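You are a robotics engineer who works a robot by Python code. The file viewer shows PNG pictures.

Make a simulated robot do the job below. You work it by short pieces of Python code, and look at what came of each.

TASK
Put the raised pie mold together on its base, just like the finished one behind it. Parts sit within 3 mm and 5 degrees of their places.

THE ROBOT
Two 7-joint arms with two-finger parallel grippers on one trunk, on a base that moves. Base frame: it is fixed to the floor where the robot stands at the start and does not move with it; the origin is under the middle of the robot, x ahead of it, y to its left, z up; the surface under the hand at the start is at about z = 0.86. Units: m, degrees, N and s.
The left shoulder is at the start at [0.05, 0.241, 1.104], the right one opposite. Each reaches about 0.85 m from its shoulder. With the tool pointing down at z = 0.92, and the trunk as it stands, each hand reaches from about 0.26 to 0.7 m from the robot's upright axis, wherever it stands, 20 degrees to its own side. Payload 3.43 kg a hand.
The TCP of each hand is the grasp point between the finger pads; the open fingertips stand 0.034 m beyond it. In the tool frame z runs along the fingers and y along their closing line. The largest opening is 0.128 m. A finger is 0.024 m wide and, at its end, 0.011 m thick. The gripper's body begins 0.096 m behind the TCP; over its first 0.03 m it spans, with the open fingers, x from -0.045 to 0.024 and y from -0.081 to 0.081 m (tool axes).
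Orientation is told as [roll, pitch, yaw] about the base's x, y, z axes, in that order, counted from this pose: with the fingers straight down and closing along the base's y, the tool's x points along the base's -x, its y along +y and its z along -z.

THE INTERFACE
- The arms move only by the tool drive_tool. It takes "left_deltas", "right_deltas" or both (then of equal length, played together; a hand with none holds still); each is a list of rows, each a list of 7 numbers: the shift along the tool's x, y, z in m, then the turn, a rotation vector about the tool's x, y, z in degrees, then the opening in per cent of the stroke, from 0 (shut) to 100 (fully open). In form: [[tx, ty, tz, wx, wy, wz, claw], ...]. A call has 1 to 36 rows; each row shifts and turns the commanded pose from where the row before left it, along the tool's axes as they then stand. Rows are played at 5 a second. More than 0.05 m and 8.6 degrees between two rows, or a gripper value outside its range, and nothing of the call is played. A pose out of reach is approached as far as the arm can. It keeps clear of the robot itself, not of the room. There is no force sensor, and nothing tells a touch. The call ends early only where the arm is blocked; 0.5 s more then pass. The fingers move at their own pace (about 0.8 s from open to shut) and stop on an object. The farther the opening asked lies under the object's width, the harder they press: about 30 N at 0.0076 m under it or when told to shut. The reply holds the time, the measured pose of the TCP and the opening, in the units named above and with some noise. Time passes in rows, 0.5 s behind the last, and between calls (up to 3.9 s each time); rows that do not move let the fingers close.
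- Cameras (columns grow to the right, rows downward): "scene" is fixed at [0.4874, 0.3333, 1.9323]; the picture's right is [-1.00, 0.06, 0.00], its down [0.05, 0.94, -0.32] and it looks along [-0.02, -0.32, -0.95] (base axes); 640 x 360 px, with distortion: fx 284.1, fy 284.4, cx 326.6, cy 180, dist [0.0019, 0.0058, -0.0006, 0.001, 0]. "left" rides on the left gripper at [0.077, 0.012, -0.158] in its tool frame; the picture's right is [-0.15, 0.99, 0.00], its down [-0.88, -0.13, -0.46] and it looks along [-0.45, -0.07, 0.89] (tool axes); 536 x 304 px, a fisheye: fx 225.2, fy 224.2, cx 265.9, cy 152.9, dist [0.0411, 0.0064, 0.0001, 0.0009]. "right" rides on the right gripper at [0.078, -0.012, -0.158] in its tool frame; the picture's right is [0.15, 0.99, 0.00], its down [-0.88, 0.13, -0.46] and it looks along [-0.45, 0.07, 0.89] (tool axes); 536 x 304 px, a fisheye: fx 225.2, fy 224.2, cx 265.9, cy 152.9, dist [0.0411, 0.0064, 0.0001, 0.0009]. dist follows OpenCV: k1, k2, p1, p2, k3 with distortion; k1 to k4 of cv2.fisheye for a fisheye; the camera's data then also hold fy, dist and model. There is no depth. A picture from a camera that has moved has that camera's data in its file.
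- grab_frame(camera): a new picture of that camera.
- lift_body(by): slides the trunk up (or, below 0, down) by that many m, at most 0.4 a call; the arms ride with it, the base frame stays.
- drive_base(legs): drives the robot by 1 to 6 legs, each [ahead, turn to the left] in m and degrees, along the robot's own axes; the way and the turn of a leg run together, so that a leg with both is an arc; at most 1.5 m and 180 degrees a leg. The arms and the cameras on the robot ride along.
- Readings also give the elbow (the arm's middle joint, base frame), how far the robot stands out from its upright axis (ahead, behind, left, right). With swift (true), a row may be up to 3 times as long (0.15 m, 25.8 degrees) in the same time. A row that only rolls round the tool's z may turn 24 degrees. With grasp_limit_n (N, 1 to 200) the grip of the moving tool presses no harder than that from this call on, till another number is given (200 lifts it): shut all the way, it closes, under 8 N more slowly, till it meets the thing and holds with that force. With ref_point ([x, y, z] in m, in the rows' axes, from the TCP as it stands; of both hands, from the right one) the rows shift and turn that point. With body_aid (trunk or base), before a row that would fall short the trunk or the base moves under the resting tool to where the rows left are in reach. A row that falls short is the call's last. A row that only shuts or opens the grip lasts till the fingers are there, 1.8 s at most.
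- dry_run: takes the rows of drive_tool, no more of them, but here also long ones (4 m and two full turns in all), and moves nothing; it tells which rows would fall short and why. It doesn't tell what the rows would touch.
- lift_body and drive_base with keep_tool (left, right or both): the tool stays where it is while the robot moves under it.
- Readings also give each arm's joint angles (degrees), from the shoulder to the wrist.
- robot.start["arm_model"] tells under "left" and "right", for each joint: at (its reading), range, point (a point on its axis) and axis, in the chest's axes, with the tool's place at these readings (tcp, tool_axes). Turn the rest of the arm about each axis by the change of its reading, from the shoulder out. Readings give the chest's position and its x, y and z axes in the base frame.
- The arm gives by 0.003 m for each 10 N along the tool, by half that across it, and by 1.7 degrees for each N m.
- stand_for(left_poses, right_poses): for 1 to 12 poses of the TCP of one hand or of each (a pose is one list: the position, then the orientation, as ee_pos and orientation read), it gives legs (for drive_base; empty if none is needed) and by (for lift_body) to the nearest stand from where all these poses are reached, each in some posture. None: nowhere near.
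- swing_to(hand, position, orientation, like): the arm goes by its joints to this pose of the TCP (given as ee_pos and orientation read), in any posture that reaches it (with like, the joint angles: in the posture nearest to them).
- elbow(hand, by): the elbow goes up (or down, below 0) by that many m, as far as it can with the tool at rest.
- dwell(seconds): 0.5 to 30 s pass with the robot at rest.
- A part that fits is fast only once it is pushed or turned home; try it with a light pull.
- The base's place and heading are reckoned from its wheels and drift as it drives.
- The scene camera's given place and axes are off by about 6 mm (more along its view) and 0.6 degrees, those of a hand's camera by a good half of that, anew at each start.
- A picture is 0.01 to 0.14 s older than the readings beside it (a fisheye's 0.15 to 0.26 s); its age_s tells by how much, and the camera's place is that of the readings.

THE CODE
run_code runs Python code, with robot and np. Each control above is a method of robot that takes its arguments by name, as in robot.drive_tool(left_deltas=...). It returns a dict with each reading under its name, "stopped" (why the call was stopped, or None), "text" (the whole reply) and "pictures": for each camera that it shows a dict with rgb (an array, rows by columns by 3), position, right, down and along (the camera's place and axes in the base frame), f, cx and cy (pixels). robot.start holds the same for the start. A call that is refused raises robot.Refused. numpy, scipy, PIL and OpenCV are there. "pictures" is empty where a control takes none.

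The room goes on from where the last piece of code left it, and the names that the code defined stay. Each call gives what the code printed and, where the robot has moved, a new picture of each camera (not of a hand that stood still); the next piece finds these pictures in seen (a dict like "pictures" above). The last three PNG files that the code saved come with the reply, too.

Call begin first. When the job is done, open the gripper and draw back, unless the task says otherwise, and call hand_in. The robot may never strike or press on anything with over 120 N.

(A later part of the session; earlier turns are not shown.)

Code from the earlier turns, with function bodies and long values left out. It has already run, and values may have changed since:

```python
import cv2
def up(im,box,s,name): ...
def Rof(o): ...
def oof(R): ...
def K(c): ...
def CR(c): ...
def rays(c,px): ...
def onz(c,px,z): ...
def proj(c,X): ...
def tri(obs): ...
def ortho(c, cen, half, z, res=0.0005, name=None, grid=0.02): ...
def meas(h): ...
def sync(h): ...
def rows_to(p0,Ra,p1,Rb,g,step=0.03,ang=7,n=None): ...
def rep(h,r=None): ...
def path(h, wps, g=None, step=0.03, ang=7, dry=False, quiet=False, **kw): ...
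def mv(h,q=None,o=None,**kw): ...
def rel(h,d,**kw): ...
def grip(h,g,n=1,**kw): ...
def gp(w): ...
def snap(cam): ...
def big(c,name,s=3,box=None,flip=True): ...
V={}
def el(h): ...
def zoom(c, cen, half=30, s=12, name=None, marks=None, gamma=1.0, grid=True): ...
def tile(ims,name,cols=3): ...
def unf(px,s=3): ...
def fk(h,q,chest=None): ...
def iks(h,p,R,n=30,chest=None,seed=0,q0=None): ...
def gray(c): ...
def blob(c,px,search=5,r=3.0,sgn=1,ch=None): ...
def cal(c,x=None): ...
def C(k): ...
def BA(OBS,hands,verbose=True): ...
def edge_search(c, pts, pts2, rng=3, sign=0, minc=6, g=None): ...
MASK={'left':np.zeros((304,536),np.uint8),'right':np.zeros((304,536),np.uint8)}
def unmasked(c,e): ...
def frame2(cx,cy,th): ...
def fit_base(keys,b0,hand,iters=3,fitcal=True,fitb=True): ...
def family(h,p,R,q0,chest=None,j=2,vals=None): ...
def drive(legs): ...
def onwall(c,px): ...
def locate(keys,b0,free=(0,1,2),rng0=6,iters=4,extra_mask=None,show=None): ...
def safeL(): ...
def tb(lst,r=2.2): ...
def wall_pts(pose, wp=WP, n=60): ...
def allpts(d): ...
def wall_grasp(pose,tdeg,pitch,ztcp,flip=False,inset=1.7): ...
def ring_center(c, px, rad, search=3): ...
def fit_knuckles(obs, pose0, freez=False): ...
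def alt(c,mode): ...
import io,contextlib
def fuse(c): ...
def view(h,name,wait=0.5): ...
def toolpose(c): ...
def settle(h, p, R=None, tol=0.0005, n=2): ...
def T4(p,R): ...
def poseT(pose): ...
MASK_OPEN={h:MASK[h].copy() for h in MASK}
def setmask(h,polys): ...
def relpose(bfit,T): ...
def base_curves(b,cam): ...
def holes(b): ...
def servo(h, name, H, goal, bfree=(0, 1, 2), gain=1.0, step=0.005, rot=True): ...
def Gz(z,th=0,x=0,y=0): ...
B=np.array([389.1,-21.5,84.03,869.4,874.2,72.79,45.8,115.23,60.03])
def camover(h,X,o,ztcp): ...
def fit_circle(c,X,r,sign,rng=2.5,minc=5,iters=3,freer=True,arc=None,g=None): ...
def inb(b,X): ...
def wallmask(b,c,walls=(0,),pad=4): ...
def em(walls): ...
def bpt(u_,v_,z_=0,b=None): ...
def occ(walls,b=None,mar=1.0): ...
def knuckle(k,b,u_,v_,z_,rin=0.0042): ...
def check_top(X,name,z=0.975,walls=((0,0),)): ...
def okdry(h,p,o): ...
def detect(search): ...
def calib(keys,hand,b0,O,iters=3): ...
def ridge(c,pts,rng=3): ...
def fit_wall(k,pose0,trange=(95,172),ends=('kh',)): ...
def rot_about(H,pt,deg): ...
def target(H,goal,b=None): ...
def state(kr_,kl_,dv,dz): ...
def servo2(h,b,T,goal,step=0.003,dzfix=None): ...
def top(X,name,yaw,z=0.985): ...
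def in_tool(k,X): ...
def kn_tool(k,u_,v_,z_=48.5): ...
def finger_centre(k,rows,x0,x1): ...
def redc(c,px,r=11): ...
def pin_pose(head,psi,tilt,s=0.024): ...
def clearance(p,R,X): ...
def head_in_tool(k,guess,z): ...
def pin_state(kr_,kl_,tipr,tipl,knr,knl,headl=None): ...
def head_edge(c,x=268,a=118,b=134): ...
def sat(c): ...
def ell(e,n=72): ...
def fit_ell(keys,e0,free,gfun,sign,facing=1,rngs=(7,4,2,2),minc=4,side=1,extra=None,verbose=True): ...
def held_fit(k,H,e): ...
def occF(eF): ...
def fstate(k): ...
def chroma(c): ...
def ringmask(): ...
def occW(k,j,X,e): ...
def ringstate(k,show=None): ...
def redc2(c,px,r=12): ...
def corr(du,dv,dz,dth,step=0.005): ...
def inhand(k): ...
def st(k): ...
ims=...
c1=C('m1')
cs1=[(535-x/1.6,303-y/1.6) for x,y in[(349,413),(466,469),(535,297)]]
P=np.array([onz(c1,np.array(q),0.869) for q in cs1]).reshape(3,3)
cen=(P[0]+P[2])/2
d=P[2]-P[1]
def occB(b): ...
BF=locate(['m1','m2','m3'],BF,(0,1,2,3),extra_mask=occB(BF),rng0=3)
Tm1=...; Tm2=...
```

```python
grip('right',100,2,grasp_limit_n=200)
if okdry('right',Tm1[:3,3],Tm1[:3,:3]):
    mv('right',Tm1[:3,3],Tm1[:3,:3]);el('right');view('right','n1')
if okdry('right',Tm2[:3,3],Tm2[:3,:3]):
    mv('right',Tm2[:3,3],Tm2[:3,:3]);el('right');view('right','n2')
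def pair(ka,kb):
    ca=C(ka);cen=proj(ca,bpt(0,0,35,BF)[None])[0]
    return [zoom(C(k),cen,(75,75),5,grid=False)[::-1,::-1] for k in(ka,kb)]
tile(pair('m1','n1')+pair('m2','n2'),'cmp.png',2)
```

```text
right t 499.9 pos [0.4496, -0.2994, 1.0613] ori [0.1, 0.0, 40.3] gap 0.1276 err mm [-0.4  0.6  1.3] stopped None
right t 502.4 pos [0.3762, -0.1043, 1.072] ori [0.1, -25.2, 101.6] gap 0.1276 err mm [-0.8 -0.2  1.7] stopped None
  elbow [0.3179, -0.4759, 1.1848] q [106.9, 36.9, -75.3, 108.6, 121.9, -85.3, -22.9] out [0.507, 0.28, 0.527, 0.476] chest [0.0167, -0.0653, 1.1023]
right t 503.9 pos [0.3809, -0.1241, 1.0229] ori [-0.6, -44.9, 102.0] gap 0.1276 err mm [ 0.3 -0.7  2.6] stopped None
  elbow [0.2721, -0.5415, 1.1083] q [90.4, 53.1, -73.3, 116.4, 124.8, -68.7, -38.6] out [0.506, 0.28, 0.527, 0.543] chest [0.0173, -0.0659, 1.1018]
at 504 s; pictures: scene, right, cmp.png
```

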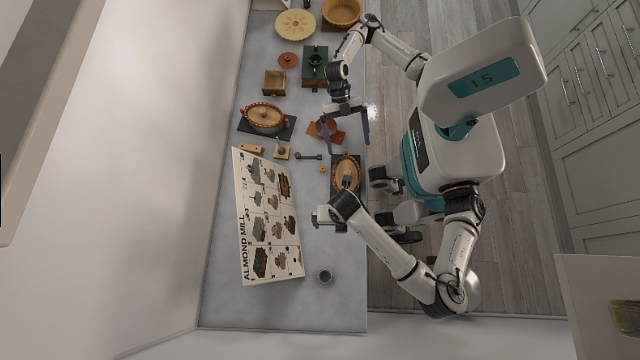

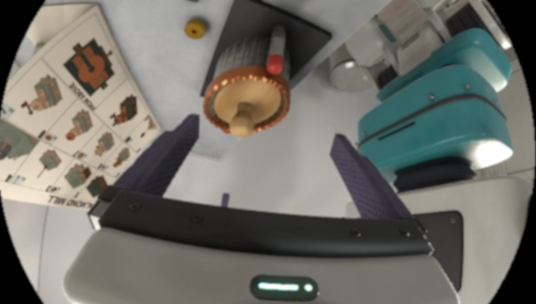

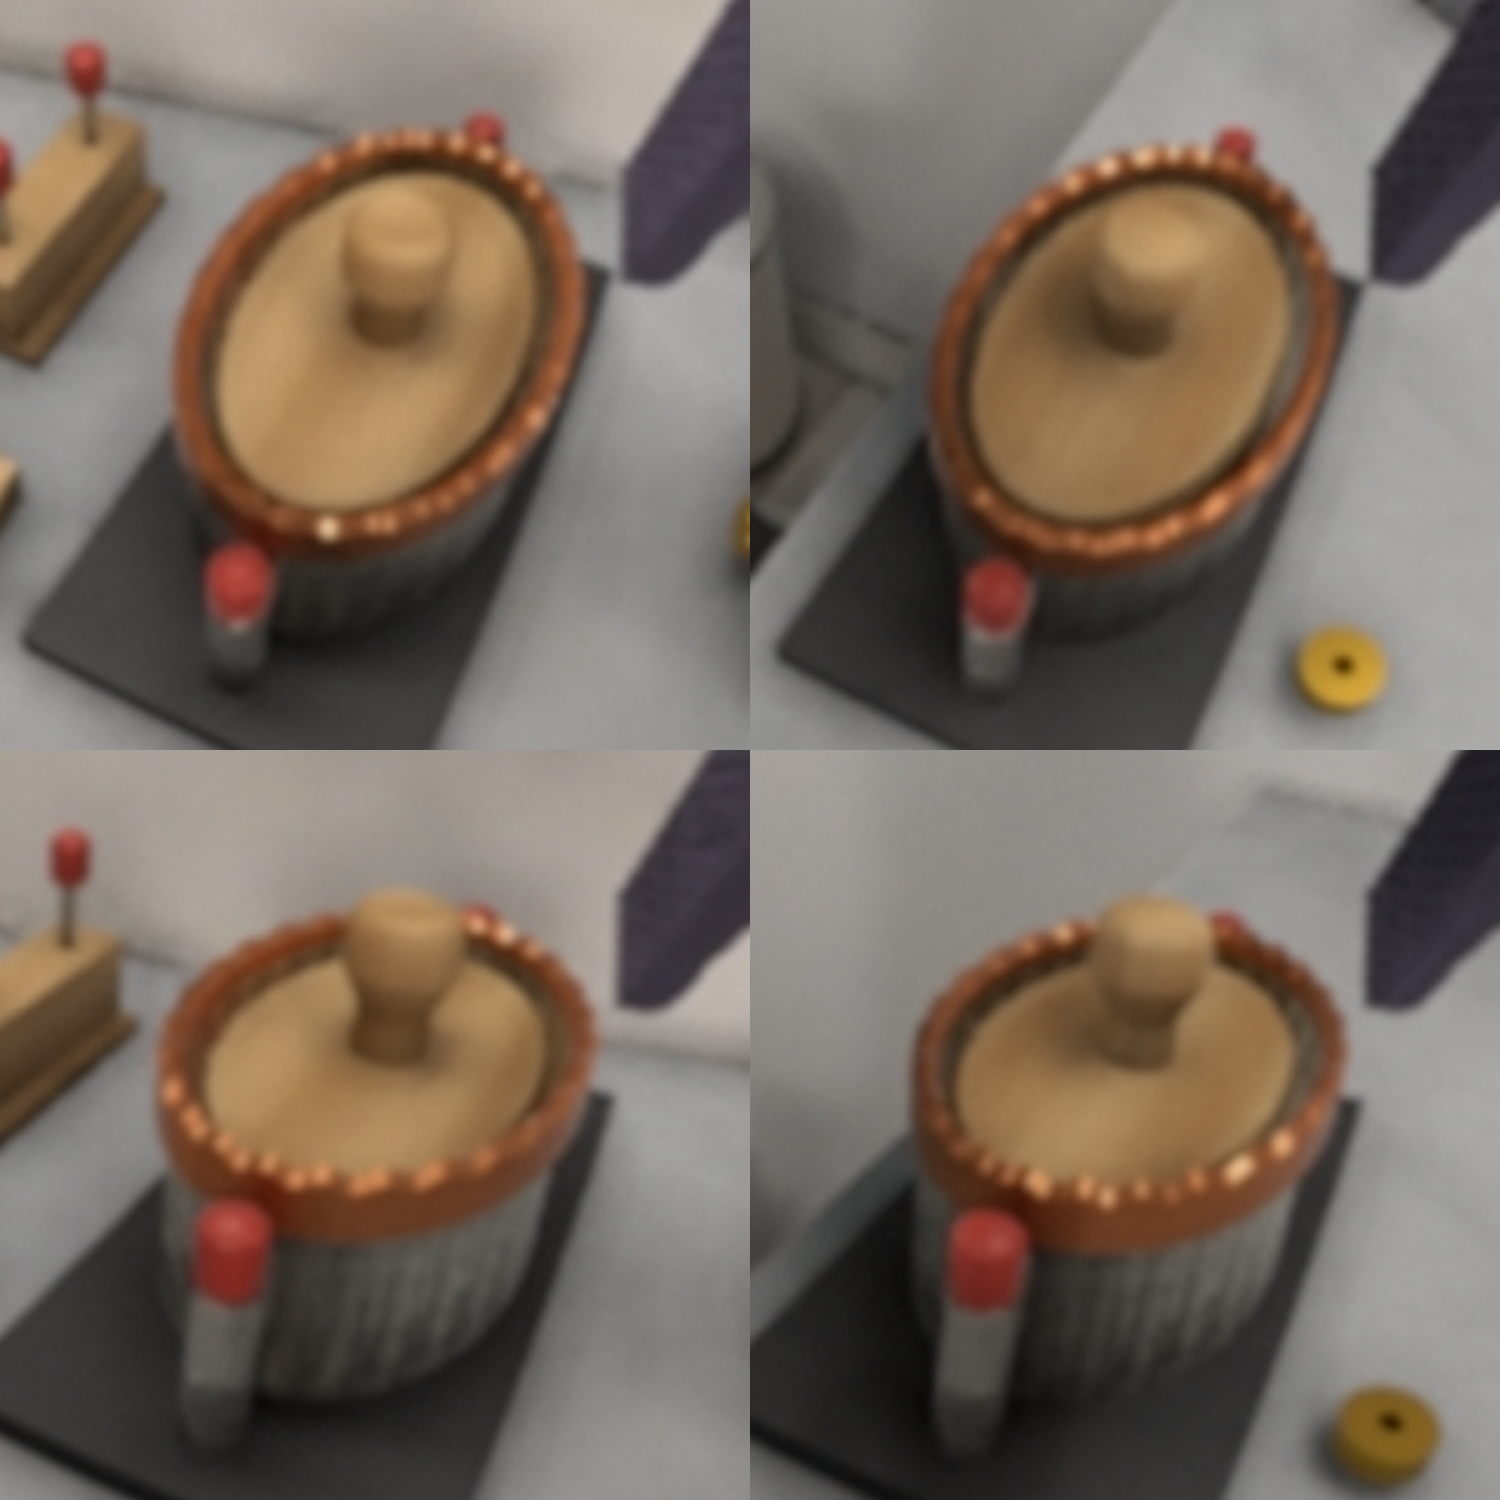

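```python
def measure(keys,b0):
    out=[]
    for k in keys:
        with contextlib.redirect_stdout(io.StringIO()):
            b=locate([k],b0,(0,1,2,3),extra_mask=occB(b0),rng0=4)
        c=C(k)
        e=fit_ell([k],[b[0],b[1],b[2],b[3]+68.5,81.9,54.8],(0,1,2,3),sat,-1,rngs=(3,2,2),verbose=False)
        px=redc2(c,proj(c,bpt(-95,0,60,b)[None])[0],r=10);pp=proj(c,bpt(-95,0,60,b)[None])[0]
        print(k,'ring',inb(b,np.array([e[0],e[1],e[3]])/1e3),'dθ',round(e[2]-b[2],2),'pin px resid',np.round(px-pp,2))
        out.append(b)
    return out
bf=measure(['m1','m2'],BF);bn=measure(['n1','n2'],B)
# overlay after aligning on the plate
def crop(k,b):
    c=C(k);cen=proj(c,bpt(0,0,0,b)[None])[0]+[0,14];s=6
    M=np.array([[1/s,0,cen[0]-70],[0,1/s,cen[1]-65]]);im=cv2.warpAffine(c['rgb'],M,(140*s,130*s),flags=cv2.INTER_CUBIC|cv2.WARP_INVERSE_MAP);return im[::-1,::-1]
A_,B_=crop('m2',bf[1]),crop('n2',bn[1]);yy,xx=np.mgrid[:A_.shape[0],:A_.shape[1]];ck=((yy//60+xx//60)%2==0)[...,None]
A1,B1=crop('m1',bf[0]),crop('n1',bn[0])
tile([np.where(ck,A_,B_),np.where(ck,A1,B1)],'chk.png',2)
if okdry('right',Tm1[:3,3],Tm1[:3,:3]): mv('right',Tm1[:3,3],Tm1[:3,:3])
if okdry('right',[0.43,-0.30,1.10],[0,0,40]): mv('right',[0.43,-0.30,1.10],[0,0,40])
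```

```text
m1 ring [ 0.09 -0.9  70.65] dθ 0.81 pin px resid [-0.6   1.63]
m2 ring [ 8.74  0.42 68.27] dθ -0.49 pin px resid [-2.53  1.67]
Traceback (most recent call last):
  File "code128", line 12, in <module>
    bf=measure(['m1','m2'],BF);bn=measure(['n1','n2'],B)
                                  ~~~~~~~^^^^^^^^^^^^^^^
  File "code128", line 7, in measure
    e=fit_ell([k],[b[0],b[1],b[2],b[3]+68.5,81.9,54.8],(0,1,2,3),sat,-1,rngs=(3,2,2),verbose=False)
  File "code97", line 21, in fit_ell
    s=least_squares(res,e[free],loss='cauchy',f_scale=0.5);e[free]=s.x
  File "code97", line 20, in res
    ee=e.copy();ee[free]=z;X,N=ell(ee);return np.concatenate([((proj(c,X[ok])-p[ok])*n[ok]).sum(1) for c,p,n,ok in E if ok.any()])
                                              ~~~~~~~~~~~~~~^^^^^^^^^^^^^^^^^^^^^^^^^^^^^^^^^^^^^^^^^^^^^^^^^^^^^^^^^^^^^^^^^^^^^^
ValueError: need at least one array to concatenate
at 504 s; pictures: none, as the robot has not moved
```

```python
print(B, V['n1']['hand'], MASK['right'].shape, MASK['right'].mean())
bn=locate(['n1','n2'],B,(0,1,2,3),extra_mask=occB(B),rng0=4,show='n1fit.png')
for k in('n1','n2'): locate([k],B,(0,1,2),extra_mask=occB(B),rng0=4)
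for k in('m1','m2'): locate([k],BF,(0,1,2),extra_mask=occB(BF),rng0=4)
```

```text
[389.   -22.35  84.05 869.   874.2   72.79  45.8  115.23  60.03] right (304, 536) 0.27916953063629224
['n1', 'n2'] [397.4   55.48  83.99 869.86 874.2 ] rms 0.1 n 35
['n1'] [389.76 -29.45  84.16 869.   874.2 ] rms 0.1 n 21
['n2'] [389.02 -23.18  84.01 869.   874.2 ] rms 0.11 n 41
['m1'] [ 696.69 -308.54  -17.68  868.41  874.2 ] rms 0.15 n 31
['m2'] [ 742.97 -323.76  -17.66  868.41  874.2 ] rms 0.12 n 31
at 504 s; pictures: n1fit.png
```

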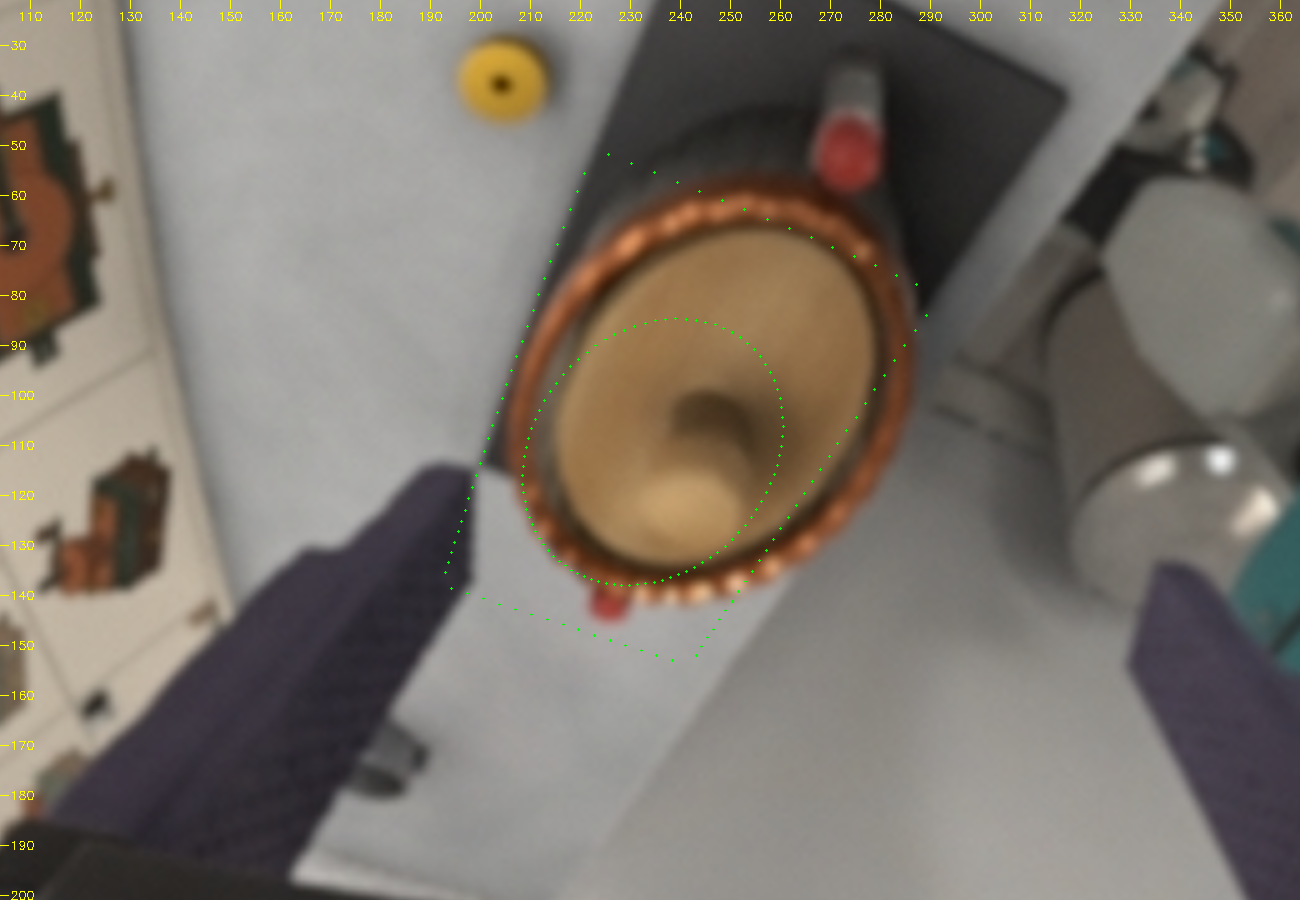

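```python
if okdry('right',Tm1[:3,3],Tm1[:3,:3]): mv('right',Tm1[:3,3],Tm1[:3,:3])
if okdry('right',[0.40,-0.33,1.12],[0,0,40]): mv('right',[0.40,-0.33,1.12],[0,0,40])
if okdry('left',[0.44,0.22,1.10],[0,0,85]): mv('left',[0.44,0.22,1.10],[0,0,85]);print(safeL());el('left')
robot.dwell(seconds=2)
now=robot.grab_frame(camera='scene')['pictures']['scene']['rgb'];s0=robot.start['pictures']['scene']['rgb']
tile([cv2.resize(i[0:330,200:400],None,fx=4,fy=4,interpolation=cv2.INTER_CUBIC) for i in(s0,now)],'final_cmp.png',2)
```

```text
right t 505.4 pos [0.3791, -0.1043, 1.0726] ori [0.0, -24.7, 101.6] gap 0.1276 err mm [ 2.1 -0.2  2.3] stopped None
right t 507.8 pos [0.4009, -0.3299, 1.1218] ori [-0.1, -0.1, 39.8] gap 0.1276 err mm [0.9 0.1 1.8] stopped None
left t 508.7 pos [0.4388, 0.2207, 1.0967] ori [0.0, 0.1, 84.4] gap 0.1278 err mm [-1.2  0.7 -3.3] stopped None
True
  elbow [0.2187, 0.4045, 1.2458] q [134.1, 50.5, -107.2, 94.8, -61.0, 105.3, -52.1] out [0.507, 0.28, 0.537, 0.542] chest [0.0175, -0.0662, 1.1016]
at 511 s; pictures: scene, right, left, final_cmp.png
```

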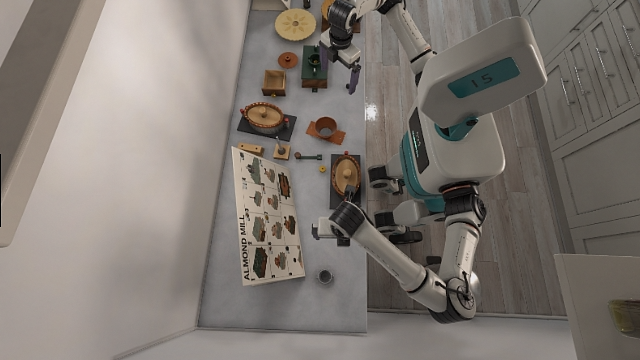

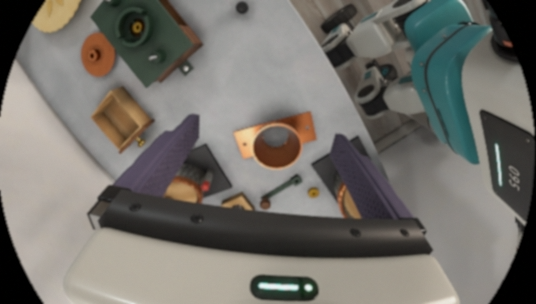

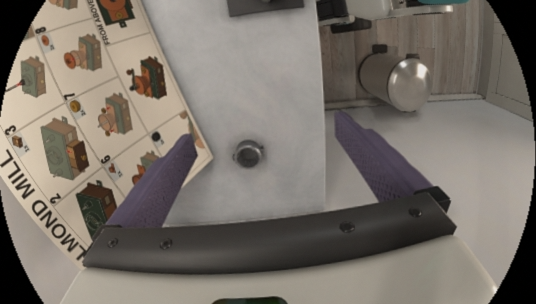

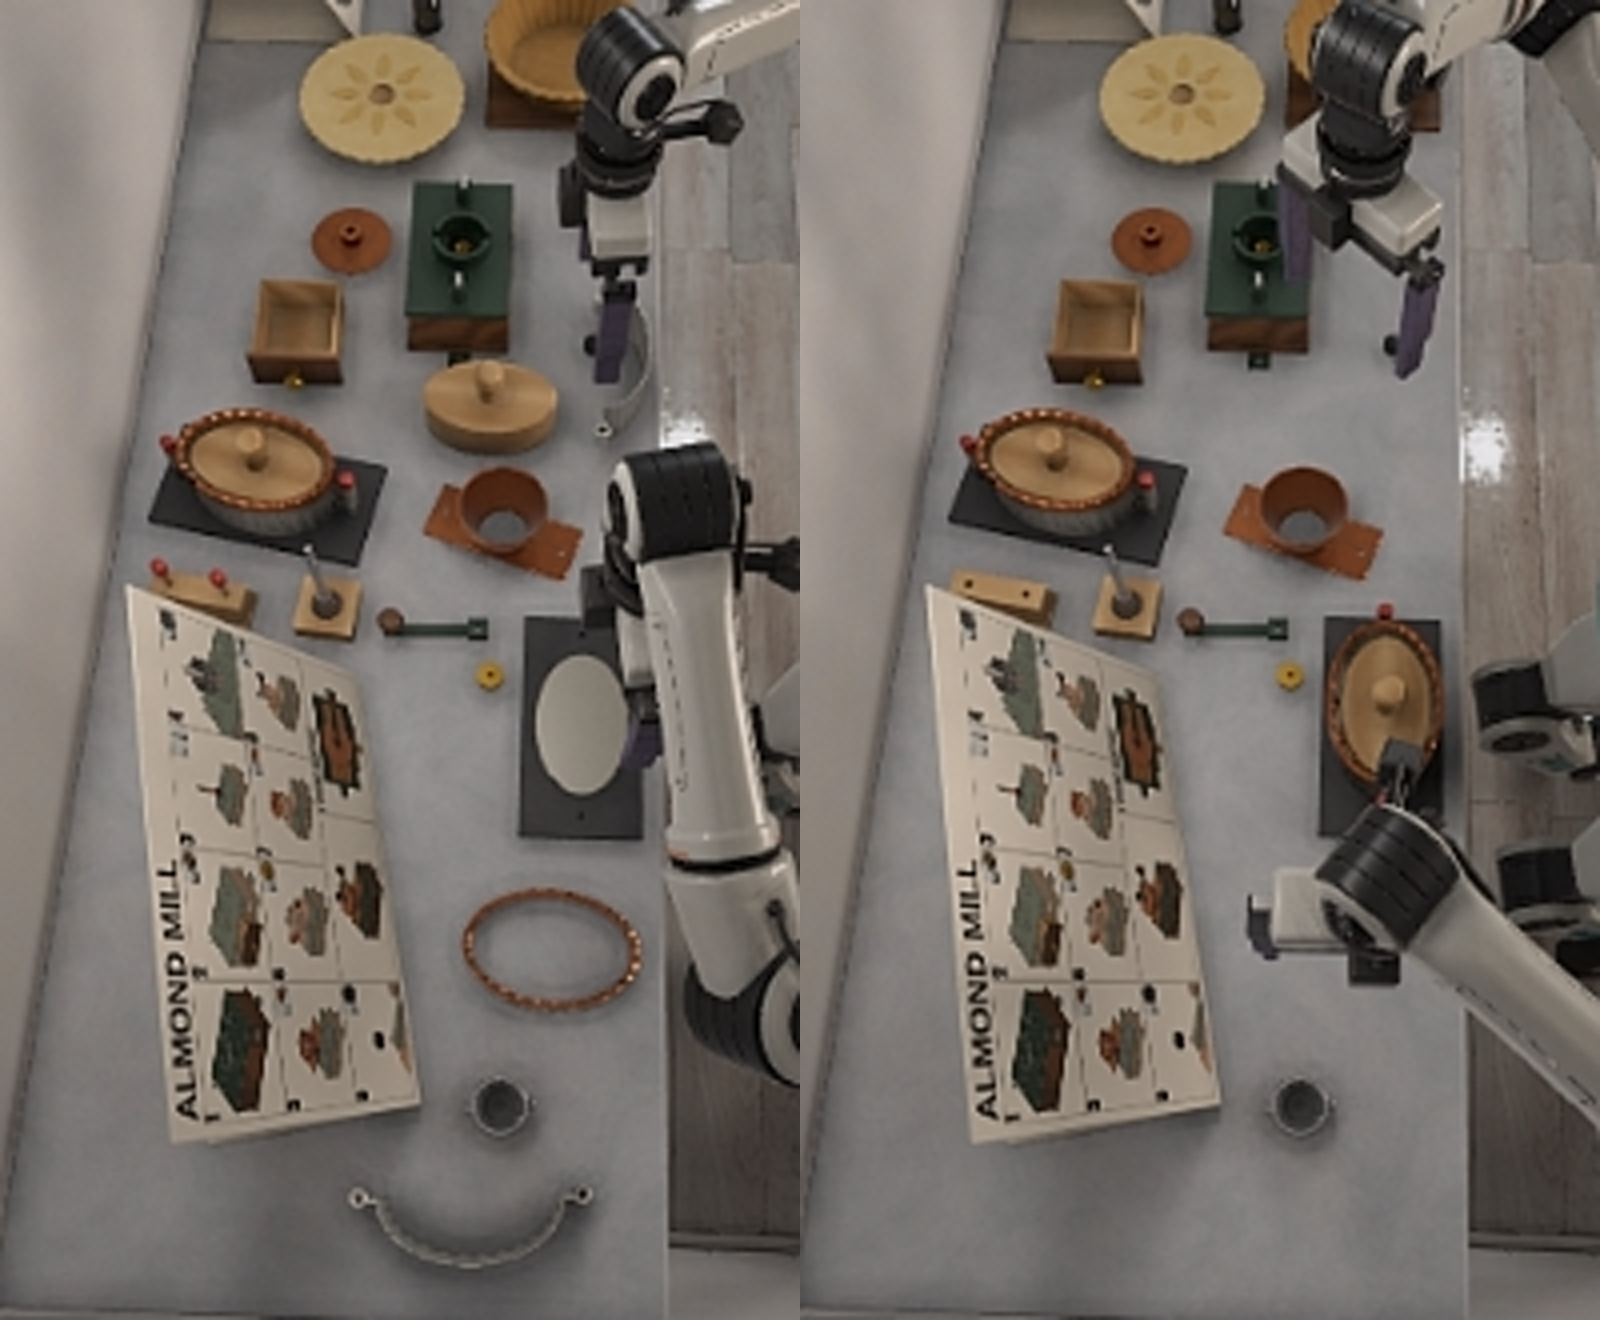

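Request:
hand_in()

```text
Handed in.
```

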